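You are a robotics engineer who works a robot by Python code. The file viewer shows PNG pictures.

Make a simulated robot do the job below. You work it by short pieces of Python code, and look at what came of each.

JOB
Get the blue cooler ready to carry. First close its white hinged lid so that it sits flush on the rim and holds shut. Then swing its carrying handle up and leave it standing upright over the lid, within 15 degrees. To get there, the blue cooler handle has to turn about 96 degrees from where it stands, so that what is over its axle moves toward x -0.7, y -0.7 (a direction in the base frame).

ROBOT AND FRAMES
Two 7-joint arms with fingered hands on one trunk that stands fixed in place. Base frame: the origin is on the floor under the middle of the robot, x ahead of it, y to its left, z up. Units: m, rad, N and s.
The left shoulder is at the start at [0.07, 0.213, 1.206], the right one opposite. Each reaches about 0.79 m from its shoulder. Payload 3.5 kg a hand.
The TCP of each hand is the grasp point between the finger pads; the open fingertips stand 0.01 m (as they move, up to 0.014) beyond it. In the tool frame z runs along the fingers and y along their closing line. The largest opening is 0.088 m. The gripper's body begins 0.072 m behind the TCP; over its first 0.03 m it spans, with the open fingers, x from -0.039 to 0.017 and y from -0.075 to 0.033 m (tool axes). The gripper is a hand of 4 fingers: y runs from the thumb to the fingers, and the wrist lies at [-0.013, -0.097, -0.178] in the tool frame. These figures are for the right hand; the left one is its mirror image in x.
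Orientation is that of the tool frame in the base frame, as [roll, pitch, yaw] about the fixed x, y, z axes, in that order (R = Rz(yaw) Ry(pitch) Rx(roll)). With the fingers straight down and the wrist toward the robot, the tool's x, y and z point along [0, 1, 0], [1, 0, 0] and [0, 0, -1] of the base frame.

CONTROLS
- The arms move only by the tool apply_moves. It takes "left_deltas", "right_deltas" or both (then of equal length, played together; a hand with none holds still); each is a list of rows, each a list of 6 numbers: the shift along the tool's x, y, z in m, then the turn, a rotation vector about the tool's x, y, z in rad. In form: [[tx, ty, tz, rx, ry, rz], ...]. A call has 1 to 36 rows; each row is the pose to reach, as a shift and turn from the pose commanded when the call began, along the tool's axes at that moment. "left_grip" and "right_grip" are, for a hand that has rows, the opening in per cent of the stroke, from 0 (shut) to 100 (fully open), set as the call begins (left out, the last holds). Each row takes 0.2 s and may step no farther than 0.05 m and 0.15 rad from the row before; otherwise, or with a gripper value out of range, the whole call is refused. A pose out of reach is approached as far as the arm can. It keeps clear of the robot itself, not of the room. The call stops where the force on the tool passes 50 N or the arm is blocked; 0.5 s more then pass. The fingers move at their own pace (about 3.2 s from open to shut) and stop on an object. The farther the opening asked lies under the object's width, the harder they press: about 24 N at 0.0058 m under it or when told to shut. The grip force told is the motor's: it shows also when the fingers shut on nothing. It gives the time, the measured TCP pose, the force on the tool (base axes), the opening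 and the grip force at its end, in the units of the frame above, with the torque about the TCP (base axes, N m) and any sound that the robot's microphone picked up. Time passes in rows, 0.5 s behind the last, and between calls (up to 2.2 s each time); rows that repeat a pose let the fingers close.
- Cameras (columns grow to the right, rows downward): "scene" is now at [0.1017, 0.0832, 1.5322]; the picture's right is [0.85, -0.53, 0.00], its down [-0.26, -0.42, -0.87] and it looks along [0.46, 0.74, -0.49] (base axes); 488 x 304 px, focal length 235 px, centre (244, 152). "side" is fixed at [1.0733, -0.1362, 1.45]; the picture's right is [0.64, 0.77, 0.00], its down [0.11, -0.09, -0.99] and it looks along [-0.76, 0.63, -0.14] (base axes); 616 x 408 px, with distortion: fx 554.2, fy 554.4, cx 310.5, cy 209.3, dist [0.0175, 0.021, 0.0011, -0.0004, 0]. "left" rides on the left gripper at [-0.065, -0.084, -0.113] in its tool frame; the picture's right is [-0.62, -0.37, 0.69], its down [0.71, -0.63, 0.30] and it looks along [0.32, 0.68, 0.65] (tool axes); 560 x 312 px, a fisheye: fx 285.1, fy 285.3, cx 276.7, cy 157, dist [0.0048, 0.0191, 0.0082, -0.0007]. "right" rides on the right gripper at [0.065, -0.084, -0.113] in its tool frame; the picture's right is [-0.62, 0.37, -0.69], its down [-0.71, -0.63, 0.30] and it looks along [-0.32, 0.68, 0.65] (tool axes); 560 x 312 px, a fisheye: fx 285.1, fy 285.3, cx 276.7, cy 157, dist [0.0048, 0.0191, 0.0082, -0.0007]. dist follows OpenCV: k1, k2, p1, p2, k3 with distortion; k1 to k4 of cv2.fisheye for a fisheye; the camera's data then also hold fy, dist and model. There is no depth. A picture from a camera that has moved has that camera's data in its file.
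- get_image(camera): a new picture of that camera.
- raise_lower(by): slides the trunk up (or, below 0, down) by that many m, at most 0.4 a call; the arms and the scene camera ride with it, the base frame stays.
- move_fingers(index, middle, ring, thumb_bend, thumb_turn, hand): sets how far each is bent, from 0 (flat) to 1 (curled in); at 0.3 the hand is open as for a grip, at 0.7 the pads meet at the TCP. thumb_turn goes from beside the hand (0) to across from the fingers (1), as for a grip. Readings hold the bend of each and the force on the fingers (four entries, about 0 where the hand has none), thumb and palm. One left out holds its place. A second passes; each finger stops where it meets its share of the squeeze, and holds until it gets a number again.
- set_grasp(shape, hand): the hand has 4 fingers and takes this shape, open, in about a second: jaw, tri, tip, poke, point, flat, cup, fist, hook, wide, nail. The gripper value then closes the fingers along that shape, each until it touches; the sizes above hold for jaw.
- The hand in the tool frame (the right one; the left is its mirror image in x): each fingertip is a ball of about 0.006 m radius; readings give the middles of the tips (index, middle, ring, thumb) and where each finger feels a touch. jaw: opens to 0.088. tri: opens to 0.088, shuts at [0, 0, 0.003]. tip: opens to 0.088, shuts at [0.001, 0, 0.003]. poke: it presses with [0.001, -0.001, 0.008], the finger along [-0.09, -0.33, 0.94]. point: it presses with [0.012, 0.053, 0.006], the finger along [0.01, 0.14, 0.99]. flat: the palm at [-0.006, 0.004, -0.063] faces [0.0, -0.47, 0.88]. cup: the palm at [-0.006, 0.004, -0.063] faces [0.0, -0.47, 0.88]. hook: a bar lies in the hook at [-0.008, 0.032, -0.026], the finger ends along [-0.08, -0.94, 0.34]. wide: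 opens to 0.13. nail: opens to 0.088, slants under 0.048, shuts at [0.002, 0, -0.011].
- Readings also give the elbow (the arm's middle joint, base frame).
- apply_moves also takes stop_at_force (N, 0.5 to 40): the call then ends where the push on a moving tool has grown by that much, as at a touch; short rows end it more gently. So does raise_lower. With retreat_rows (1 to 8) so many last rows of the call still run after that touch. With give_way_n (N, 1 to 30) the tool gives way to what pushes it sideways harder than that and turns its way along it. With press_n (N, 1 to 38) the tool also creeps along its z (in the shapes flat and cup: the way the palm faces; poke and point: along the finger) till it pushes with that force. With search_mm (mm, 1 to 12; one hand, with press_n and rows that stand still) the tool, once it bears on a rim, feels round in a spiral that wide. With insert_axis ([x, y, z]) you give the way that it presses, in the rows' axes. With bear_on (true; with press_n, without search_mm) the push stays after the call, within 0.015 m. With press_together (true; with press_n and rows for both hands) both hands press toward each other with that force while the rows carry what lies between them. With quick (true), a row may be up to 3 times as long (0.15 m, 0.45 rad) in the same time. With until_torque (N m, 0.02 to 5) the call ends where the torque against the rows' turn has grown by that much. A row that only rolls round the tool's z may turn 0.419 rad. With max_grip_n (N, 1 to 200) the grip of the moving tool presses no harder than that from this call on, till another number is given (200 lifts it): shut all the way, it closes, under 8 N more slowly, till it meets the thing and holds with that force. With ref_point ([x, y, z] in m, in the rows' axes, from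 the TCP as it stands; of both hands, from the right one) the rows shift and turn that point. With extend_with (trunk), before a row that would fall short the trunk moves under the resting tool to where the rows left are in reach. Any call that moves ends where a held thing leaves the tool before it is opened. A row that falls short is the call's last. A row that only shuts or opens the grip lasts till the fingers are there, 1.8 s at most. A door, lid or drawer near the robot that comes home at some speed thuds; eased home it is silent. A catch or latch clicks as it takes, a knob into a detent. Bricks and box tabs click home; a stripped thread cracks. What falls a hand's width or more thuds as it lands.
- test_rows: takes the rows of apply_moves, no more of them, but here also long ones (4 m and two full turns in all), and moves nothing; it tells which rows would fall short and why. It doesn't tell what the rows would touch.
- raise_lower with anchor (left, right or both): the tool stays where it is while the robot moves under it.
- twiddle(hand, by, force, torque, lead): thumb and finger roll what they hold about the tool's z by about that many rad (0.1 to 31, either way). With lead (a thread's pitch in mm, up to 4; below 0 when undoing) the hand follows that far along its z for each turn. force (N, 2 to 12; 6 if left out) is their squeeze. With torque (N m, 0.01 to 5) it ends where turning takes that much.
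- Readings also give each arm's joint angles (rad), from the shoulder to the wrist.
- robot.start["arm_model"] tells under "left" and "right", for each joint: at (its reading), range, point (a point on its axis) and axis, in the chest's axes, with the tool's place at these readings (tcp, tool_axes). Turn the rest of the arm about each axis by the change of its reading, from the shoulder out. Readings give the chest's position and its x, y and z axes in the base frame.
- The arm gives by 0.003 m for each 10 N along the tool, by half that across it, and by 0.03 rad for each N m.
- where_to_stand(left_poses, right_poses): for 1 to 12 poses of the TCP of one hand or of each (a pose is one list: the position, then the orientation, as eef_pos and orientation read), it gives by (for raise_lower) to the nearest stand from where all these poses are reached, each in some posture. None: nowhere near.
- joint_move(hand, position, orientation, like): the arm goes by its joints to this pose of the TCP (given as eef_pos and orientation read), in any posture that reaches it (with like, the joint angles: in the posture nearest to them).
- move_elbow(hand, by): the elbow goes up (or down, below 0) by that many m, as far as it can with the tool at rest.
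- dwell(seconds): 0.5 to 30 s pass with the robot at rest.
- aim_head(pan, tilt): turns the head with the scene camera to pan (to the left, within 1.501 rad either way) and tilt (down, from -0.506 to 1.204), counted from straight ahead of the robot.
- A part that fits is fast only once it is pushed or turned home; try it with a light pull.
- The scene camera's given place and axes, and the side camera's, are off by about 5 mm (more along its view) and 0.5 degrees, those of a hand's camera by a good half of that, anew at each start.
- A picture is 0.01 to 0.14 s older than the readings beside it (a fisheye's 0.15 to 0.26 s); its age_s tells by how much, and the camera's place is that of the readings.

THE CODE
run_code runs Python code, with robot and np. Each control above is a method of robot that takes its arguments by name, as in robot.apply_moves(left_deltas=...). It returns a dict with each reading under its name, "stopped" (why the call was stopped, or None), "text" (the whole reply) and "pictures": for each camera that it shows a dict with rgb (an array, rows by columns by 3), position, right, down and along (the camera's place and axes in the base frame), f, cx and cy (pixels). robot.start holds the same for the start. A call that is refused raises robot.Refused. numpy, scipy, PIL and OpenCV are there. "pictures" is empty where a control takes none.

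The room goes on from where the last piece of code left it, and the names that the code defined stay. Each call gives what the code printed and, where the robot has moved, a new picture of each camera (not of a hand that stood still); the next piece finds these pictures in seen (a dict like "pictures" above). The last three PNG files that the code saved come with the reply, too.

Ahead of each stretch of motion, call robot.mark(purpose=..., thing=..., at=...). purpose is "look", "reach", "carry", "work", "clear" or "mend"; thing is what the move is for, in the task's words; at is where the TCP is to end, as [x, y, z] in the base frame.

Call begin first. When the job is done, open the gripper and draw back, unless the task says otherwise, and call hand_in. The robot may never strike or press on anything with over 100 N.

Request:
begin()

```text
The code runs in /workdir/runs/start0.
time_s: 0.0
left_eef_pos: [0.2129, 0.643, 1.338]
left_orientation: [3.141, 0.004, 1.571]
left_contact_force: [0.0, -0.5, -0.3]
left_ft_torque: [0.0, 0.01, -0.01]
left_width: 0.0875
left_grip_force: 0.0
left_shape: jaw
left_bend: [0.3, 0.3, 0.3, 0.3, 0.97]
left_finger forces: [0.0, 0.0, 0.0, 0.1, 0.1, 0.1]
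left_fingertips: [[-0.005, 0.0491, 0.0026], [0.009, 0.0496, 0.0028], [0.0231, 0.0498, 0.0], [-0.0004, -0.0497, 0.0005]]
left_joint angles: [0.269, 2.566, 2.269, 0.958, 0.581, -1.494, -1.581]
left_elbow: [0.0256, 0.3935, 1.4409]
right_eef_pos: [0.4684, 0.0085, 1.4193]
right_orientation: [-3.141, 0.004, 1.573]
right_contact_force: [0.0, -0.1, -0.2]
right_ft_torque: [-0.03, 0.01, 0.01]
right_width: 0.0878
right_grip_force: 0.1
right_shape: jaw
right_bend: [0.3, 0.3, 0.3, 0.3, 0.97]
right_finger forces: [0.1, 0.0, 0.1, 0.0, 0.0, 0.1]
right_fingertips: [[0.0051, 0.049, 0.0023], [-0.0094, 0.0505, 0.0029], [-0.0236, 0.0501, 0.0005], [0.0002, -0.0492, 0.0012]]
right_joint angles: [2.943, -0.297, 0.55, 0.895, 0.892, -1.278, -0.291]
right_elbow: [0.1504, -0.1117, 1.4752]
trunk travel left (down, up): [-0.769, 0.071]
chest position: [0.0014, 0.0034, 1.2061]
chest axes: [[1.0, 0.0004, -0.0014], [-0.0004, 1.0, -0.0023], [0.0014, 0.0023, 1.0]]
head pan, tilt: [1.014, 0.51]
at 0 s; pictures: scene, right, left, side
```

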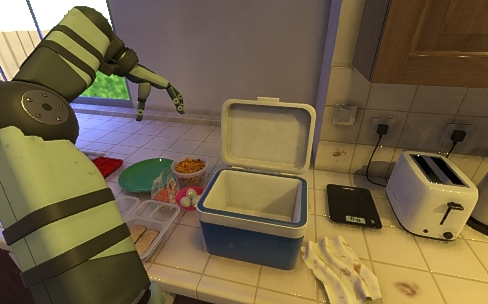

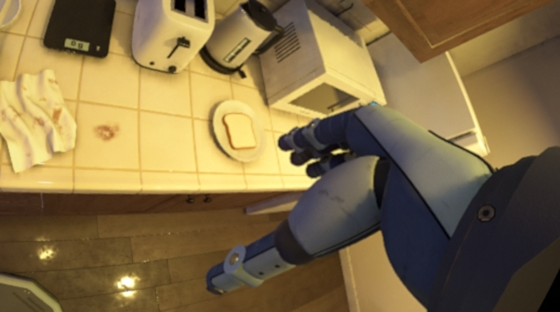

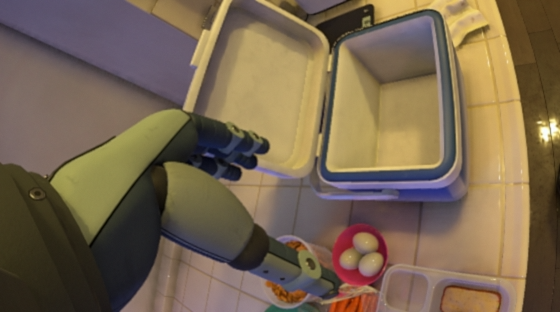

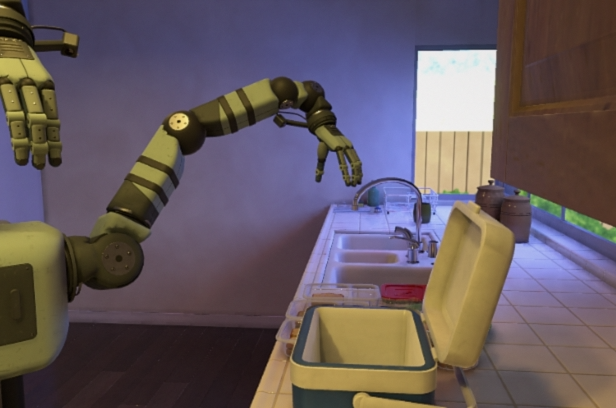

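```python
from PIL import Image
import cv2, pickle
S=robot.start
print(S.keys())
P0=S['pictures']
for k,v in P0.items():
    print(k,{a:(b if a!='rgb' else b.shape) for a,b in v.items()})
print(S['arm_model'])
def save(p,name,box=None,s=3):
    im=Image.fromarray(p['rgb'])
    if box: im=im.crop(box)
    im=im.resize((im.width*s,im.height*s),Image.BICUBIC); im.save(name)
save(P0['scene'],'a.png',(170,80,350,290),5)
save(P0['side'],'b.png',(270,180,550,408),4)
save(P0['left'],'c.png',(160,0,500,230),4)
```

```text
dict_keys(['stopped', 'text', 'time_s', 'left_eef_pos', 'left_orientation', 'left_contact_force', 'left_ft_torque', 'left_width', 'left_grip_force', 'left_shape', 'left_bend', 'left_finger forces', 'left_fingertips', 'left_joint angles', 'left_elbow', 'right_eef_pos', 'right_orientation', 'right_contact_force', 'right_ft_torque', 'right_width', 'right_grip_force', 'right_shape', 'right_bend', 'right_finger forces', 'right_fingertips', 'right_joint angles', 'right_elbow', 'trunk travel left (down, up)', 'chest position', 'chest axes', 'head pan, tilt', 'pictures', 'arm_model'])
scene {'position': array([0.1017, 0.0832, 1.5322]), 'right': array([ 8.490e-01, -5.283e-01,  1.000e-04]), 'down': array([-0.2588, -0.4161, -0.8717]), 'along': array([ 0.4606,  0.7401, -0.49  ]), 'f': 235.3, 'cx': 244.0, 'cy': 152.0, 'age_s': 0.045, 'rgb': (304, 488, 3)}
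right {'position': array([0.3865, 0.0744, 1.5345]), 'right': array([ 0.369 , -0.6193,  0.6931]), 'down': array([-0.6292, -0.7153, -0.3041]), 'along': array([ 0.6841, -0.3239, -0.6535]), 'f': 285.1, 'cx': 276.7, 'cy': 157.0, 'fy': 285.3, 'dist': array([ 0.0048,  0.0191,  0.0082, -0.0007]), 'model': 'fisheye', 'age_s': 0.198, 'rgb': (312, 560, 3)}
left {'position': array([0.1293, 0.5775, 1.4511]), 'right': array([-0.3688, -0.6209, -0.6917]), 'down': array([-0.6313,  0.7135, -0.3038]), 'along': array([ 0.6821,  0.3247, -0.6552]), 'f': 285.1, 'cx': 276.7, 'cy': 157.0, 'fy': 285.3, 'dist': array([ 0.0048,  0.0191,  0.0082, -0.0007]), 'model': 'fisheye', 'age_s': 0.218, 'rgb': (312, 560, 3)}
side {'position': array([ 1.0733, -0.1362,  1.45  ]), 'right': array([0.6373, 0.7706, 0.    ]), 'down': array([ 0.1106, -0.0914, -0.9897]), 'along': array([-0.7626,  0.6307, -0.1435]), 'f': 554.2, 'cx': 310.5, 'cy': 209.3, 'fy': 554.4, 'dist': array([ 0.0175,  0.021 ,  0.0011, -0.0004,  0.    ]), 'model': 'radial', 'age_s': 0.038, 'rgb': (408, 616, 3)}
{'left': {'at': [0.26808, 2.56598, 2.26893, 0.95871, 0.58137, -1.49365, -1.58144], 'range': [[-1.15192, 2.96706], [-0.40143, 2.56563], [-2.56563, 2.56563], [0.03491, 2.51327], [-1.46608, 1.46608], [-2.00713, 2.00713], [-3.00197, 3.00197]], 'point': [[0.0684, 0.1426, 0.0006], [0.0684, 0.2101, 0.0007], [0.0486, 0.2581, 0.0724], [0.0236, 0.3887, 0.2331], [0.1103, 0.5766, 0.3176], [0.113, 0.6487, 0.3129], [0.1462, 0.6488, 0.2691]], 'axis': [[0.0, -1.0, -0.0023], [0.9639, -0.0006, 0.2662], [0.2233, -0.5424, -0.8099], [-0.6453, 0.5405, -0.5399], [-0.6025, 0.0744, 0.7946], [0.7972, 0.0086, 0.6036], [-0.6036, -0.0027, 0.7973]], 'slides': [False, False, False, False, False, False, False], 'tcp': [0.2103, 0.6367, 0.1353], 'tool_axes': [[0.0, 1.0, 0.0034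], [1.0, 0.0, 0.0023], [0.0023, 0.0034, -1.0]]}, 'right': {'at': [2.94297, -0.29688, 0.5496, 0.895, 0.89169, -1.27776, -0.29199], 'range': [[-1.15192, 2.96706], [-0.40143, 2.56563], [-2.56563, 2.56563], [0.03491, 2.51327], [-1.46608, 1.46608], [-2.00713, 2.00713], [-3.00197, 3.00197]], 'point': [[0.0684, -0.1482, -0.0001], [0.0684, -0.2157, -0.0003], [0.085, -0.19, 0.0828], [0.147, -0.1156, 0.2675], [0.302, 0.0087, 0.3699], [0.3675, -0.0113, 0.3932], [0.4007, -0.0111, 0.3494]], 'axis': [[0.0, -1.0, -0.0023], [0.9806, 0.0005, -0.196], [0.1874, 0.2903, 0.9384], [-0.5611, 0.8157, -0.1403], [0.3581, 0.0864, -0.9297], [-0.2283, -0.9574, -0.1769], [0.6043, 0.0031, -0.7968]], 'slides': [False, False, False, False, False, False, False], 'tcp': [0.4649, 0.002, 0.2158], 'tool_axes': [[-0.0012, 1.0, 0.0031], [1.0, 0.0011, 0.0031], [0.0031, 0.0031, -1.0]]}}
at 0 s; pictures: a.png, b.png, c.png
```

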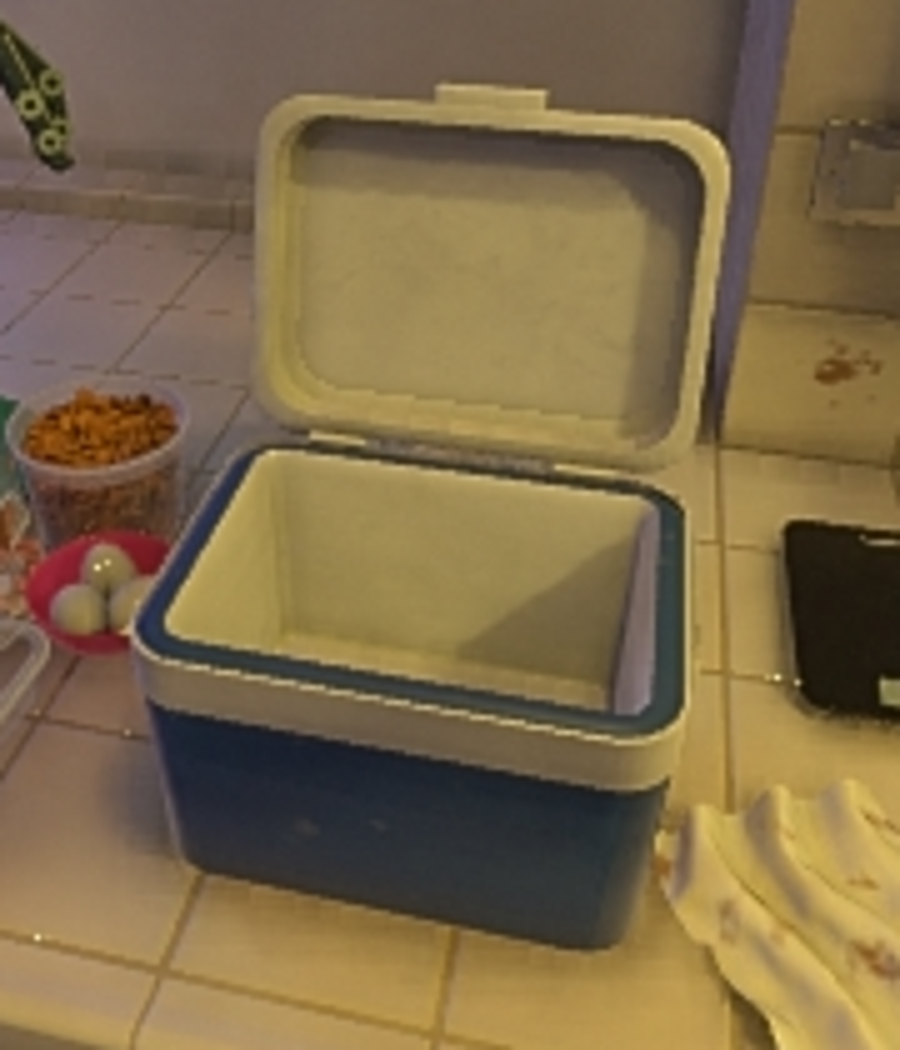

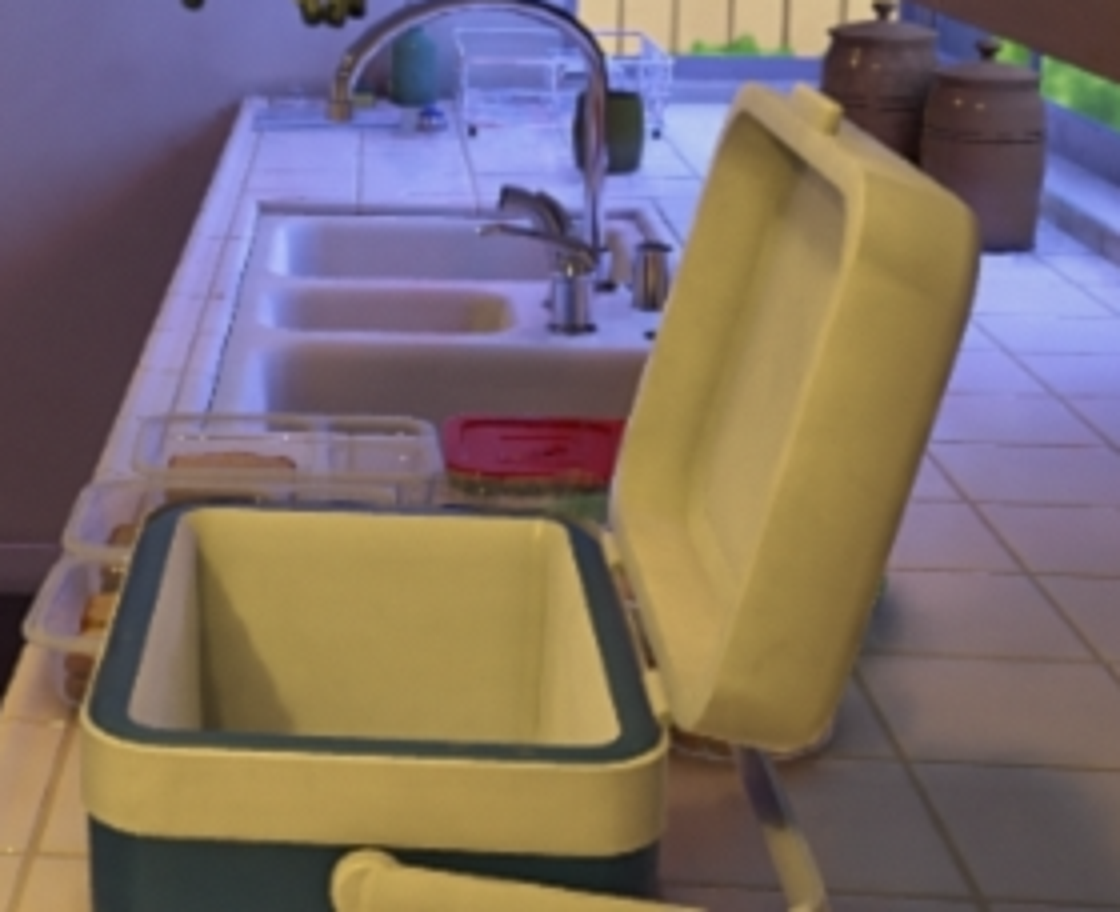

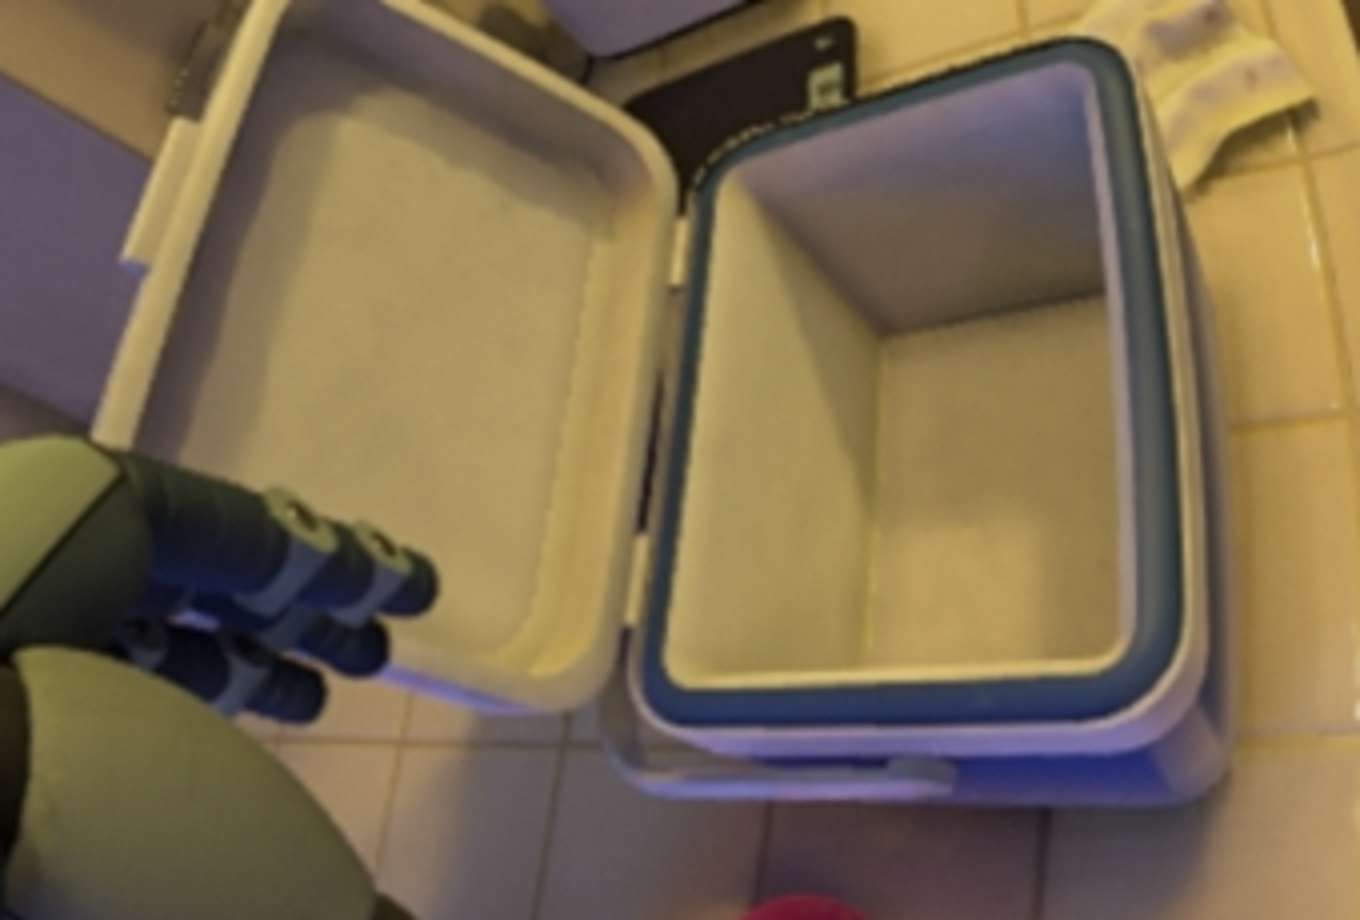

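```python
from scipy.spatial.transform import Rotation as Rot
from scipy.optimize import least_squares
def camR(p):
    R=np.array([p['right'],p['down'],p['along']],float)
    u,_,vt=np.linalg.svd(R); return u@vt
def Kmat(p): return np.array([[p['f'],0,p['cx']],[0,p.get('fy',p['f']),p['cy']],[0,0,1.]])
def ray(p,uv):
    uv=np.array(uv,float).reshape(1,1,2); K=Kmat(p)
    if p.get('model')=='fisheye': n=cv2.fisheye.undistortPoints(uv,K,np.array(p['dist'],float))[0,0]
    elif 'dist' in p: n=cv2.undistortPoints(uv,K,np.array(p['dist'],float))[0,0]
    else: n=[(uv[0,0,0]-p['cx'])/p['f'],(uv[0,0,1]-p['cy'])/p['f']]
    d=camR(p).T@np.array([n[0],n[1],1]); return np.array(p['position']),d/np.linalg.norm(d)
def proj(p,X):
    X=np.atleast_2d(X).astype(float); c=(X-p['position'])@camR(p).T; K=Kmat(p)
    if p.get('model')=='fisheye':
        r=np.hypot(c[:,0],c[:,1]); th=np.arctan2(r,c[:,2]); k=p['dist']
        td=th*(1+k[0]*th**2+k[1]*th**4+k[2]*th**6+k[3]*th**8)
        n=c[:,:2]*(td/np.maximum(r,1e-9))[:,None]
        return n*[K[0,0],K[1,1]]+[K[0,2],K[1,2]]
    d=np.array(p.get('dist',np.zeros(5)),float)
    return cv2.projectPoints(c,np.zeros(3),np.zeros(3),K,d)[0][:,0]
def tri(obs):
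    A=np.zeros((3,3));b=np.zeros(3)
    for p,uv in obs:
        o,d=ray(p,uv);M=np.eye(3)-np.outer(d,d);A+=M;b+=M@o
    X=np.linalg.solve(A,b)
    return X,[np.round(proj(p,X)[0]-uv,1) for p,uv in obs]
def onz(p,uv,z):
    o,d=ray(p,uv); return o+d*(z-o[2])/d[2]
sc=lambda x,y:(P0['scene'],np.array([170+x/5,80+y/5])-.5)
sd=lambda x,y:(P0['side'],np.array([270+x/4,180+y/4])-.5)
lf=lambda x,y:(P0['left'],np.array([160+x/4,y/4])-.5)
np.set_printoptions(precision=4,suppress=True)
for n,o in dict(tabL=[sc(437,86),sd(797,85),lf(123,260)],tabR=[sc(547,92),sd(830,108),lf(175,120)],
  hL=[sc(310,435),sd(607,535),lf(632,626)],hR=[sc(615,475),sd(663,720),lf(683,218)],
  inBL=[sc(265,452),sd(560,524),lf(672,680)],inBR=[sc(655,506),sd(617,742),lf(728,175)],inFR=[sc(645,714),sd(135,724),lf(1085,66)],inFL=[sc(166,632),sd(187,514),lf(1125,660)]).items():
    print(n,*tri(o))
```

```text
tabL [0.5172 0.6801 1.3258] [array([-0.9, -1.1]), array([1. , 0.9]), array([ 2.1, -1.4])]
tabR [0.566  0.6332 1.3256] [array([-1.2, -0.9]), array([1.6, 0.8]), array([ 2.3, -1.8])]
hL [0.4212 0.6815 1.0993] [array([-0.7, -1.1]), array([1.2, 0.7]), array([ 2.6, -0.9])]
hR [0.568  0.5365 1.097 ] [array([-0.3, -0.9]), array([ 2.1, -0.2]), array([ 2.9, -0.3])]
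inBL [0.3892 0.6835 1.0959] [array([-0.2, -1.2]), array([0.7, 0.7]), array([ 2.5, -0.2])]
inBR [0.57   0.5045 1.0941] [array([-1. , -1.6]), array([1.3, 2.1]), array([ 2.4, -1.3])]
inFR [0.442  0.3759 1.0942] [array([-0.8, -1.5]), array([2.2, 1.8]), array([ 3.1, -1.6])]
inFL [0.2622 0.5549 1.0954] [array([-0.4, -1.1]), array([2.1, 0.8]), array([ 4.4, -1.1])]
at 0 s; pictures: none, as the robot has not moved
```

```python
C=np.array([0.416,0.5297,0]); a=np.radians(45.25)
U=np.array([np.cos(a),np.sin(a),0]);V=np.array([-np.sin(a),np.cos(a),0]);Z=np.array([0,0,1.])
B=np.array([U,V,Z]).T
W=lambda u,v,z:C+B@np.array([u,v,z])
L=lambda X:B.T@(np.array(X)-C)
def onv(o,v):
    o_,d=ray(*o); t=(v-(o_-C)@V)/(d@V); return L(o_+t*d)
def onu(o,u):
    o_,d=ray(*o); t=(u-(o_-C)@U)/(d@U); return L(o_+t*d)
for X in [[0.5172,0.6801,1.3258],[0.566,0.6332,1.3256],[0.4212,0.6815,1.0993],[0.568,0.5365,1.097],[0.07,0.213,1.206],[0.07,-0.213,1.206],S['left_eef_pos'],S['right_eef_pos'],P0['side']['position']]: print(L(X))
print('outer rim')
for o in [sd(82,715),sd(667,740),sd(370,762),lf(900,728),lf(1195,500),lf(1160,200),sc(400,692),sc(690,620),sc(190,520)]: print(L(onz(*o,1.095)))
print('side v=-.16')
for o in [sd(360,882),sd(700,912),sd(370,845),sd(370,765)]: print(onv(o,-0.16),onv(o,-.17))
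print('left axle')
for o in [lf(925,775),lf(650,785),lf(610,720)]: print(onv(o,0.16),onv(o,.17))
print('lid')
for o in [sd(700,730),sd(820,745),sd(862,175),sd(975,225),sd(860,250),sd(965,300),sd(725,660),sd(840,690)]: print(onv(o,-0.15),onv(o,-.125))
print('bar')
for o in [sd(750,755),sd(775,820),sd(808,900)]: print(L(onz(*o,1.03)),L(onz(*o,1.02)))
print('counter', tri([sc(108,565),(P0['left'],np.array([349,259.]))]))
print(tri([(P0['scene'],np.array([355,219.])),lf(825,88),(P0['right'],np.array([76,44.]))]))
save(P0['side'],'a.png',(380,340,520,408),8)
save(P0['left'],'b.png',(280,140,420,220),8)
save(P0['scene'],'c.png',None,3)
```

```text
[0.1781 0.034  1.3258]
[ 0.1791 -0.0337  1.3256]
[0.1115 0.1032 1.0993]
[ 0.1118 -0.1032  1.097 ]
[-0.4685  0.0228  1.206 ]
[-0.771  -0.2771  1.206 ]
[-0.0625  0.224   1.338 ]
[-0.3333 -0.4041  1.4193]
[-0.0102 -0.9356  1.45  ]
outer rim
[-0.1163 -0.1158  1.095 ]
[ 0.1083 -0.1181  1.095 ]
[-0.0043 -0.1483  1.095 ]
[-0.0051  0.1481  1.095 ]
[-0.1091  0.0757  1.095 ]
[-0.1074 -0.0463  1.095 ]
[-0.1088 -0.0074  1.095 ]
[-0.0212 -0.1509  1.095 ]
[0.0031 0.1471 1.095 ]
side v=-.16
[-0.0075 -0.16    1.0537] [-0.0075 -0.17    1.0588]
[ 0.1159 -0.16    1.0482] [ 0.1142 -0.17    1.0534]
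[-0.004  -0.16    1.0682] [-0.004  -0.17    1.0731]
[-0.0043 -0.16    1.0991] [-0.0044 -0.17    1.1036]
left axle
[-0.0066  0.16    1.0726] [-0.0275  0.17    1.1216]
[0.1381 0.16   1.0431] [0.0985 0.17   1.0959]
[0.0722 0.16   1.1586] [0.0411 0.17   1.1964]
lid
[ 0.1154 -0.15    1.1132] [ 0.1194 -0.125   1.1025]
[ 0.1582 -0.15    1.1093] [ 0.1636 -0.125   1.0985]
[ 0.1643 -0.15    1.3192] [ 0.1699 -0.125   1.315 ]
[ 0.2035 -0.15    1.3021] [ 0.2103 -0.125   1.2974]
[ 0.1648 -0.15    1.2925] [ 0.1704 -0.125   1.2874]
[ 0.2014 -0.15    1.2753] [ 0.2081 -0.125   1.2697]
[ 0.1234 -0.15    1.1401] [ 0.1277 -0.125   1.1303]
[ 0.1645 -0.15    1.1305] [ 0.17   -0.125   1.1203]
bar
[0.1644 0.0192 1.03  ] [0.1686 0.0419 1.02  ]
[ 0.164 -0.044  1.03 ] [ 0.1681 -0.0228  1.02  ]
[ 0.1643 -0.1113  1.03  ] [ 0.1684 -0.0917  1.02  ]
counter (array([0.3081, 0.8029, 0.9473]), [array([ 0.1, -0.1]), array([0.2, 0.2])])
(array([0.7453, 0.3879, 0.9354]), [array([ 0.3, -1.4]), array([1.4, 0.9]), array([0.3, 0.4])])
at 0 s; pictures: a.png, b.png, c.png
```

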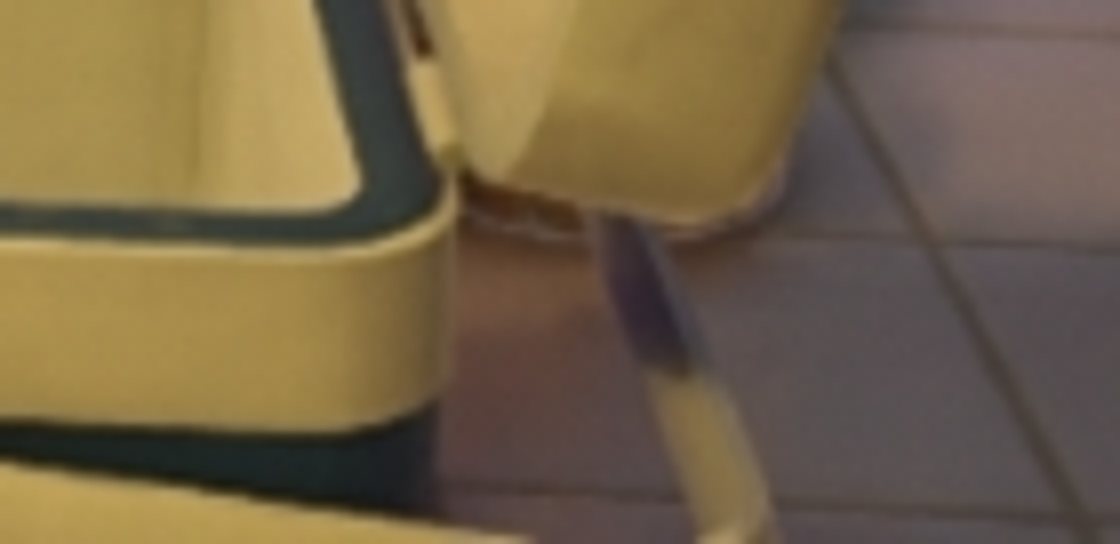

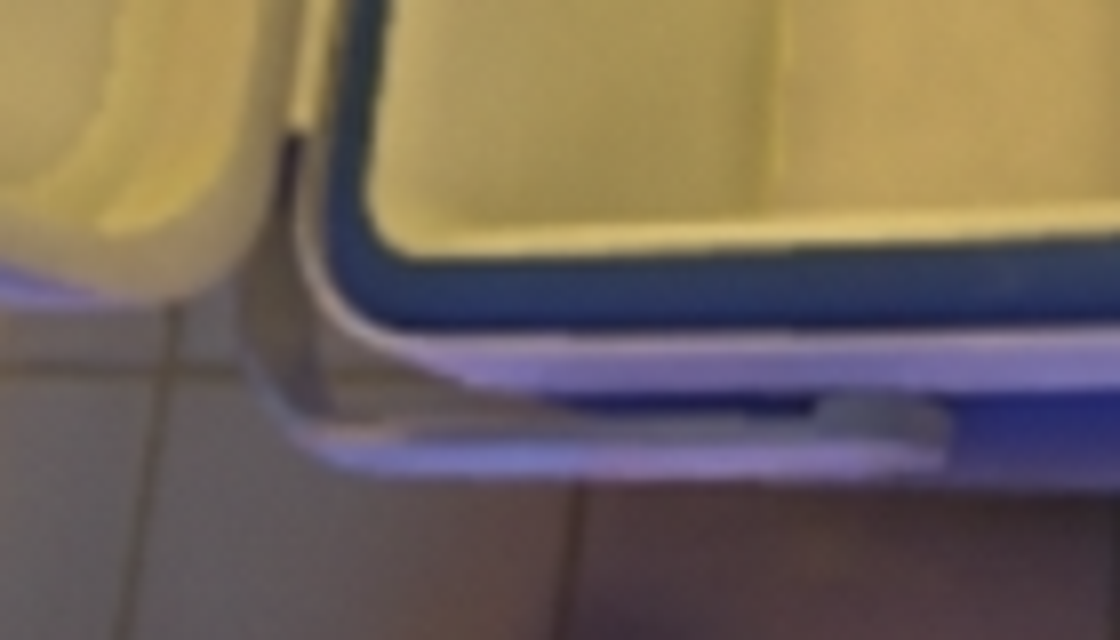

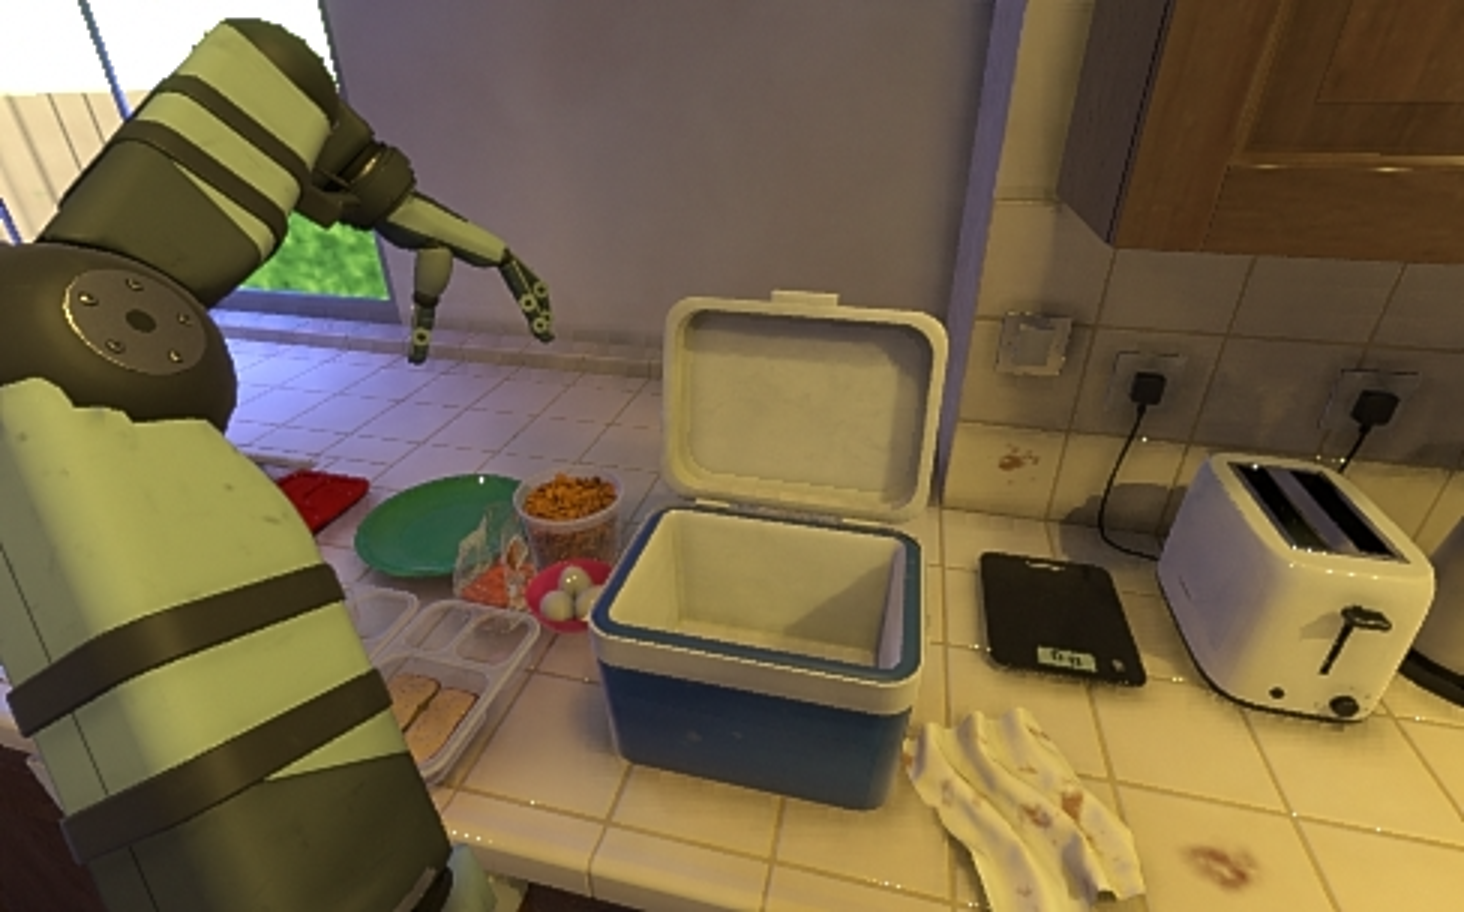

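```python
def overlay(p,lines,name,box=None,s=4):
    im=Image.fromarray(p['rgb']); box=box or (0,0,im.width,im.height)
    im=np.array(im.crop(box).resize(((box[2]-box[0])*s,(box[3]-box[1])*s),Image.BICUBIC))
    for X,col in lines:
        q=((proj(p,X)+.5-box[:2])*s).astype(np.int32)
        if len(q)==1: cv2.circle(im,tuple(int(t) for t in q[0]),3,col,-1)
        else: cv2.polylines(im,[q],False,col,1,cv2.LINE_AA)
    Image.fromarray(im).save(name); return im
def rrect(hu,hv,r):
    pts=[]
    for k,(su,sv) in enumerate([(1,1),(-1,1),(-1,-1),(1,-1)]):
        for t in np.linspace(0,np.pi/2,7)+k*np.pi/2: pts.append([su*(hu-r)+r*np.cos(t),sv*(hv-r)+r*np.sin(t)])
    return np.array(pts+pts[:1])
HU,HZ=0.1115,1.097
def lidpt(th,r,v,t):
    th=np.radians(th); return W(HU-r*np.cos(th)+t*np.sin(th),v,HZ+r*np.sin(th)+t*np.cos(th))
def lidlines(th):
    out=[]
    for t in (0,0.044): out.append((np.array([lidpt(th,HU-u,v,t) for u,v in rrect(.109,.148,.03)]),(255,0,0)))
    for t in (0.004,0.012): out.append((np.array([lidpt(th,r,v,t) for r,v in [(.22,.034),(.237,.034),(.237,-.034),(.22,-.034)]]),(0,255,255)))
    return out
rim=[(np.array([W(u,v,1.095) for u,v in rrect(.109,.148,.03)]),(0,255,0))]
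overlay(P0['side'],rim+lidlines(105),'a.png',(270,180,550,408),4)
def pose(r,h='left'): return np.array(r[h+'_eef_pos']),Rot.from_euler('xyz',r[h+'_orientation']).as_matrix()
p,R=pose(S)
grid=[(np.array([p+R@[0,y,z] for z in np.linspace(-.12,0,7)]),(255,0,0) if abs(y)<1e-6 else (255,255,255)) for y in np.arange(-.08,.081,.02)]+[(np.array([p+R@[0,y,z] for y in np.linspace(-.08,.08,7)]),(255,255,255)) for z in np.arange(-.12,.001,.02)]
tips=[(np.array([p+R@t]),(255,0,255)) for t in S['left_fingertips']]
overlay(P0['scene'],grid+tips,'b.png',(90,30,210,135),9)
overlay(P0['side'],grid+tips,'c.png',(265,70,385,195),8)
print('tub',L(tri([sc(100,428),(P0['left'],np.array([291,270.]))])[0]))
print('counter edge',[L(onz(P0['scene'],np.array(q)/3,0.915)) for q in [(450,835),(600,870),(760,905)]])
print('wall',[L(onz(P0['scene'],np.array(q)/3,0.915)) for q in [(945,508),(1100,527),(600,378)]])
print('cabinet corner',L(tri([(P0['scene'],np.array([1113,247])/3),(P0['side'],np.array([490,177.]))])[0]))
```

```text
tub [0.207  0.3082 1.0122]
counter edge [array([-0.2134,  0.247 ,  0.915 ]), array([-0.2128,  0.1013,  0.915 ]), array([-0.2105, -0.0404,  0.915 ])]
wall [array([ 0.4437, -0.2117,  0.915 ]), array([ 0.4423, -0.4387,  0.915 ]), array([0.8114, 0.5176, 0.915 ])]
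cabinet corner [ 0.1397 -0.274   1.3927]
at 0 s; pictures: a.png, b.png, c.png
```

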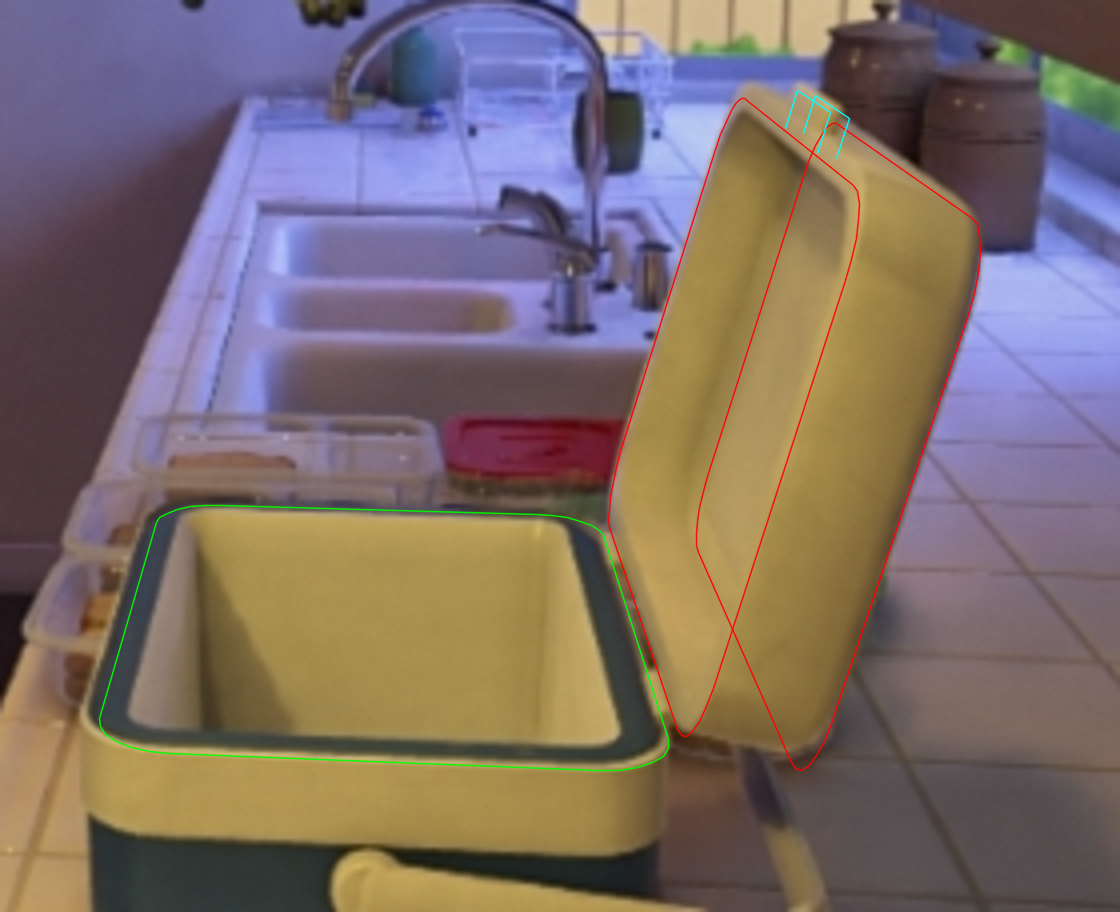

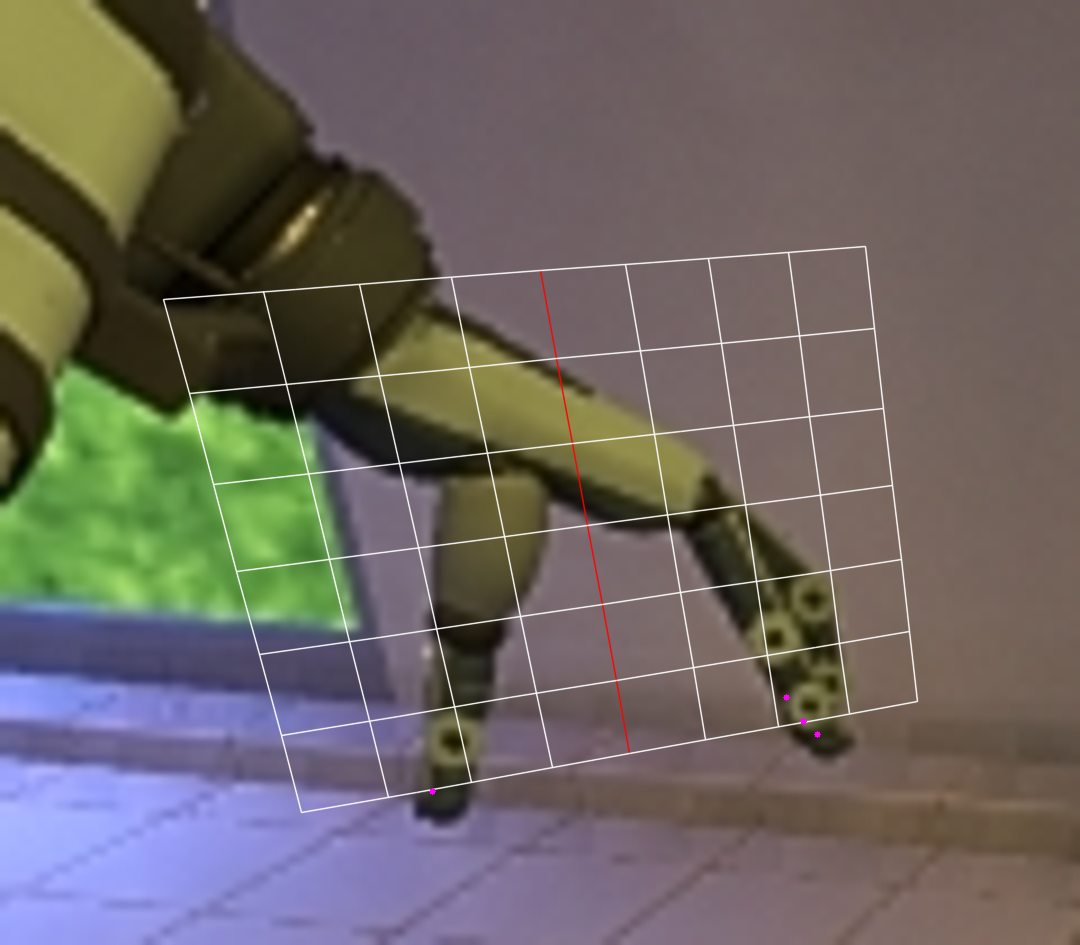

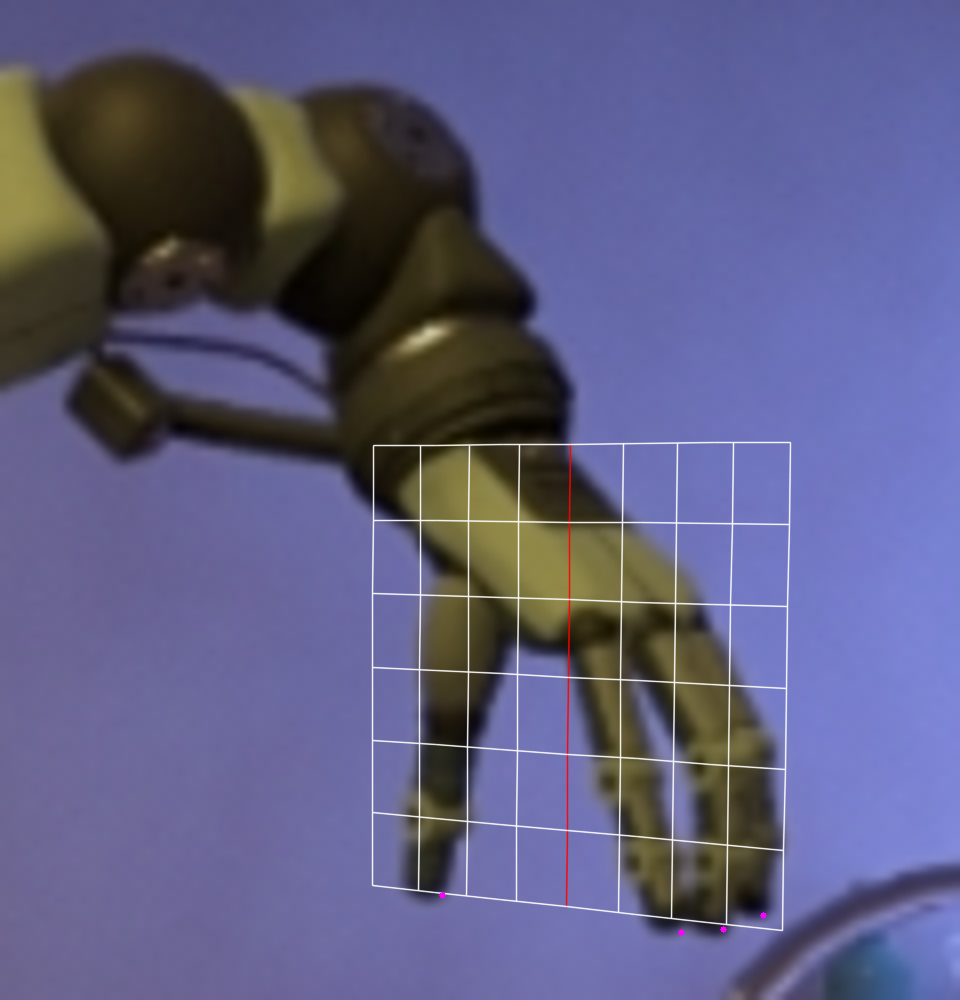

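```python
pL,RL=pose(S); pR_,RR=pose(S,'right')
tL=[pL+RL@t for t in np.array(S['left_fingertips'])]; tR=[pR_+RR@t for t in np.array(S['right_fingertips'])]
tips=[(np.array([t]),(255,0,255)) for t in tL+tR]
overlay(P0['side'],tips,'a.png',(0,110,90,180),8)
overlay(P0['left'],tips[:4],'b.png',(180,110,400,312),5)
```

```text
at 0 s; pictures: a.png, b.png
```

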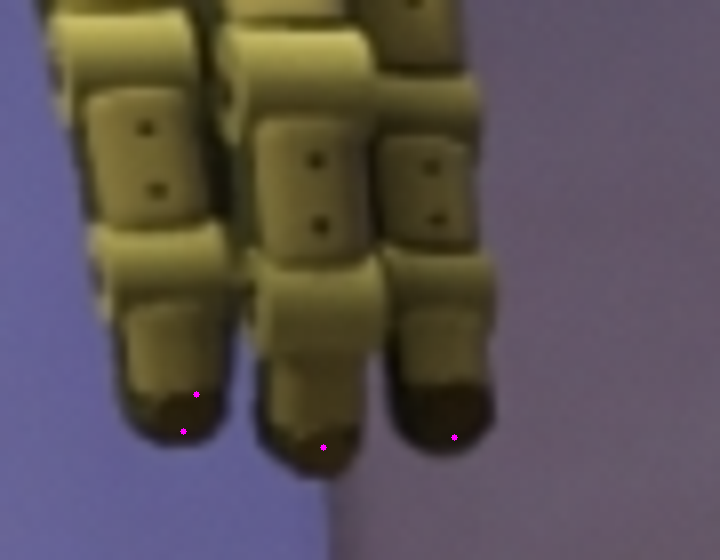

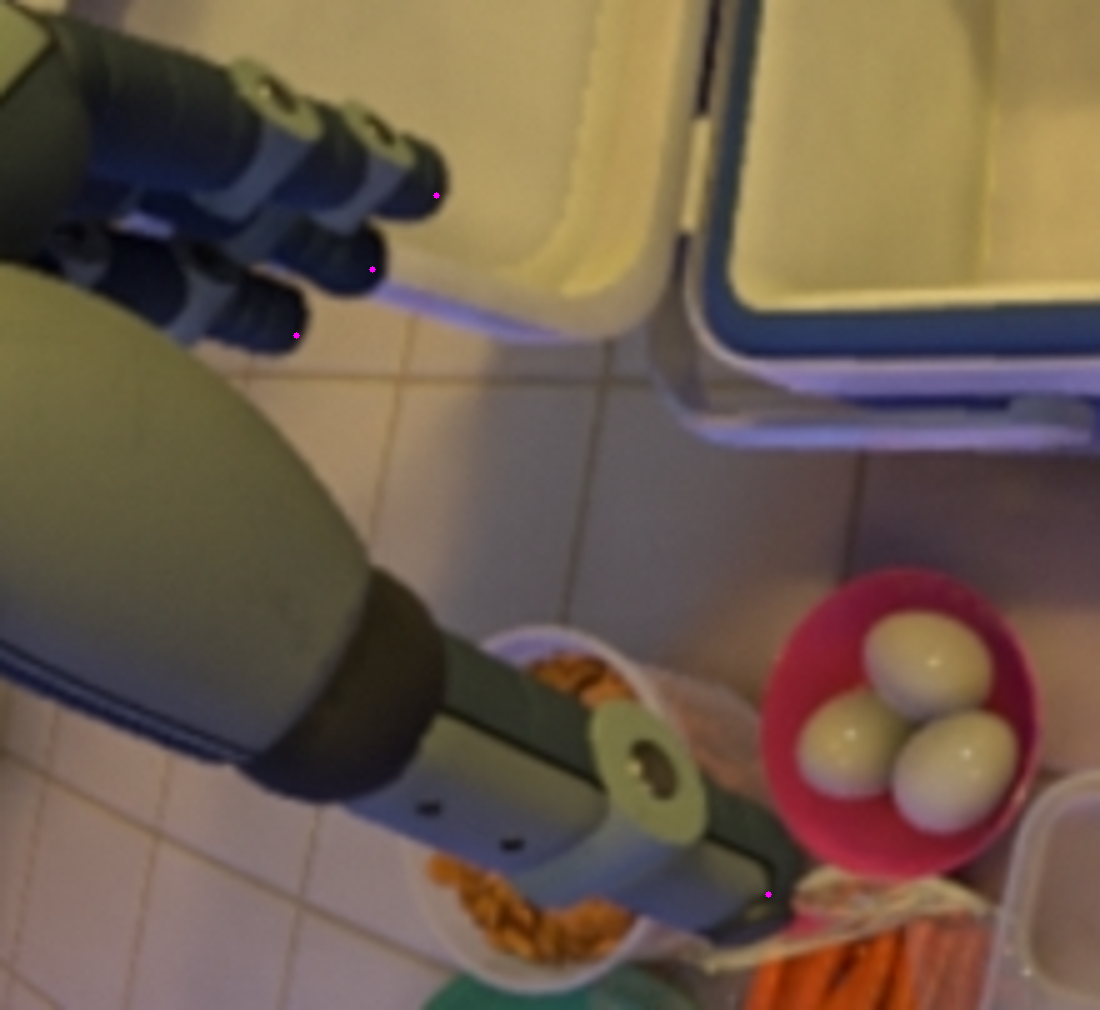

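```python
names=['scene','side','left']
def corr(p,x):
    q=dict(p); R=camR(p); q['position']=np.array(p['position'])+R.T@x[:3]
    R2=Rot.from_rotvec(x[3:6]).as_matrix()@R; q['right'],q['down'],q['along']=R2; return q
px=lambda x,y,ox,oy,s:np.array([ox+x/s,oy+y/s])-.5
known=[('side',tR[4],px(175,397,0,110,8)),('side',tR[5],px(310,427,0,110,8)),('side',tR[6],px(443,408,0,110,8)),
('side',tL[3],px(426,882,265,70,8)),('side',tL[0],px(664,909,265,70,8)),('side',tL[1],px(710,913,265,70,8)),('side',tL[2],px(745,895,265,70,8)),
('scene',tL[3],px(440,800,90,30,9)),('scene',tL[0],px(826,735,90,30,9)),
('left',tL[0],px(410,181,180,110,5)),('left',tL[1],px(350,258,180,110,5)),('left',tL[2],px(273,319,180,110,5)),('left',tL[3],px(733,877,180,110,5))]
shared=dict(tabL=[sc(437,86),sd(797,85),lf(123,260)],tabR=[sc(547,92),sd(830,108),lf(175,120)],
  hL=[sc(310,435),sd(607,535),lf(632,626)],hR=[sc(615,475),sd(663,720),lf(683,218)],
  inBL=[sc(265,452),sd(560,524),lf(672,680)],inBR=[sc(655,506),sd(617,742),lf(728,175)],inFR=[sc(645,714),sd(135,724),lf(1085,66)],inFL=[sc(166,632),sd(187,514),lf(1125,660)])
X0=np.array([tri(o)[0] for o in shared.values()])
def res(x):
    cams={n:corr(P0[n],x[6*i:6*i+6]) for i,n in enumerate(names)}
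    r=[]
    for i,n in enumerate(names):
        k=.6 if n=='left' else 1
        r+=list(x[6*i:6*i+6]/(k*np.array([.004,.004,.006,.007,.007,.007])))
    for n,X,uv in known:
        d=np.linalg.norm(X-cams[n]['position']); s=np.hypot(.5,.001/d*cams[n]['f'])
        r+=list((proj(cams[n],X)[0]-uv)/s)
    for j,o in enumerate(shared.values()):
        for n,(_,uv) in zip(names,o): r+=list((proj(cams[n],x[18+3*j:21+3*j])[0]-uv)/.7)
    return np.array(r)
sol=least_squares(res,np.r_[np.zeros(18),X0.ravel()])
CX={n:sol.x[6*i:6*i+6] for i,n in enumerate(names)}; print(CX,sol.cost)
for j,n in enumerate(shared): print(n,L(sol.x[18+3*j:21+3*j]))
```

```text
Traceback (most recent call last):
  File "code6", line 7, in <module>
    known=[('side',tR[4],px(175,397,0,110,8)),('side',tR[5],px(310,427,0,110,8)),('side',tR[6],px(443,408,0,110,8)),
                   ~~^^^
IndexError: list index out of range
at 0 s; pictures: none, as the robot has not moved
```

```python
known=[('side',tR[2],px(175,397,0,110,8)),('side',tR[1],px(310,427,0,110,8)),('side',tR[0],px(443,408,0,110,8)),
('side',tL[3],px(426,882,265,70,8)),('side',tL[0],px(664,909,265,70,8)),('side',tL[1],px(710,913,265,70,8)),('side',tL[2],px(745,895,265,70,8)),
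('scene',tL[3],px(440,800,90,30,9)),('scene',tL[0],px(826,735,90,30,9)),
('left',tL[0],px(410,181,180,110,5)),('left',tL[1],px(350,258,180,110,5)),('left',tL[2],px(273,319,180,110,5)),('left',tL[3],px(733,877,180,110,5))]
shared=dict(tabL=[sc(437,86),sd(797,85),lf(123,260)],tabR=[sc(547,92),sd(830,108),lf(175,120)],
  hL=[sc(310,435),sd(607,535),lf(632,626)],hR=[sc(615,475),sd(663,720),lf(683,218)],
  inBL=[sc(265,452),sd(560,524),lf(672,680)],inBR=[sc(655,506),sd(617,742),lf(728,175)],inFR=[sc(645,714),sd(135,724),lf(1085,66)],inFL=[sc(166,632),sd(187,514),lf(1125,660)])
X0=np.array([tri(o)[0] for o in shared.values()])
def res(x):
    cams={n:corr(P0[n],x[6*i:6*i+6]) for i,n in enumerate(names)}
    r=[]
    for i,n in enumerate(names):
        k=.6 if n=='left' else 1
        r+=list(x[6*i:6*i+6]/(k*np.array([.004,.004,.006,.007,.007,.007])))
    for n,X,uv in known:
        d=np.linalg.norm(X-cams[n]['position']); s=np.hypot(.5,.001/d*cams[n]['f'])
        r+=list((proj(cams[n],X)[0]-uv)/s)
    for j,o in enumerate(shared.values()):
        for n,(_,uv) in zip(names,o): r+=list((proj(cams[n],x[18+3*j:21+3*j])[0]-uv)/.7)
    return np.array(r)
sol=least_squares(res,np.r_[np.zeros(18),X0.ravel()])
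CX={n:sol.x[6*i:6*i+6] for i,n in enumerate(names)}; print(CX,sol.cost)
for j,n in enumerate(shared): print(n,L(sol.x[18+3*j:21+3*j]))
```

```text
{'scene': array([-0.0016, -0.0009,  0.0015, -0.0009,  0.0014,  0.0009]), 'side': array([ 0.001 ,  0.0016, -0.003 ,  0.0029, -0.0028,  0.0013]), 'left': array([ 0.0027,  0.0015, -0.0022,  0.0003, -0.0039, -0.0009])} 10.11181608755672
tabL [0.1812 0.0346 1.3232]
tabR [ 0.1817 -0.0329  1.3231]
hL [0.1144 0.1048 1.0945]
hR [ 0.114  -0.1039  1.0927]
inBL [0.0933 0.1283 1.0911]
inBR [ 0.0927 -0.1263  1.091 ]
inFR [-0.0903 -0.1255  1.091 ]
inFL [-0.089   0.1289  1.0912]
at 0 s; pictures: none, as the robot has not moved
```

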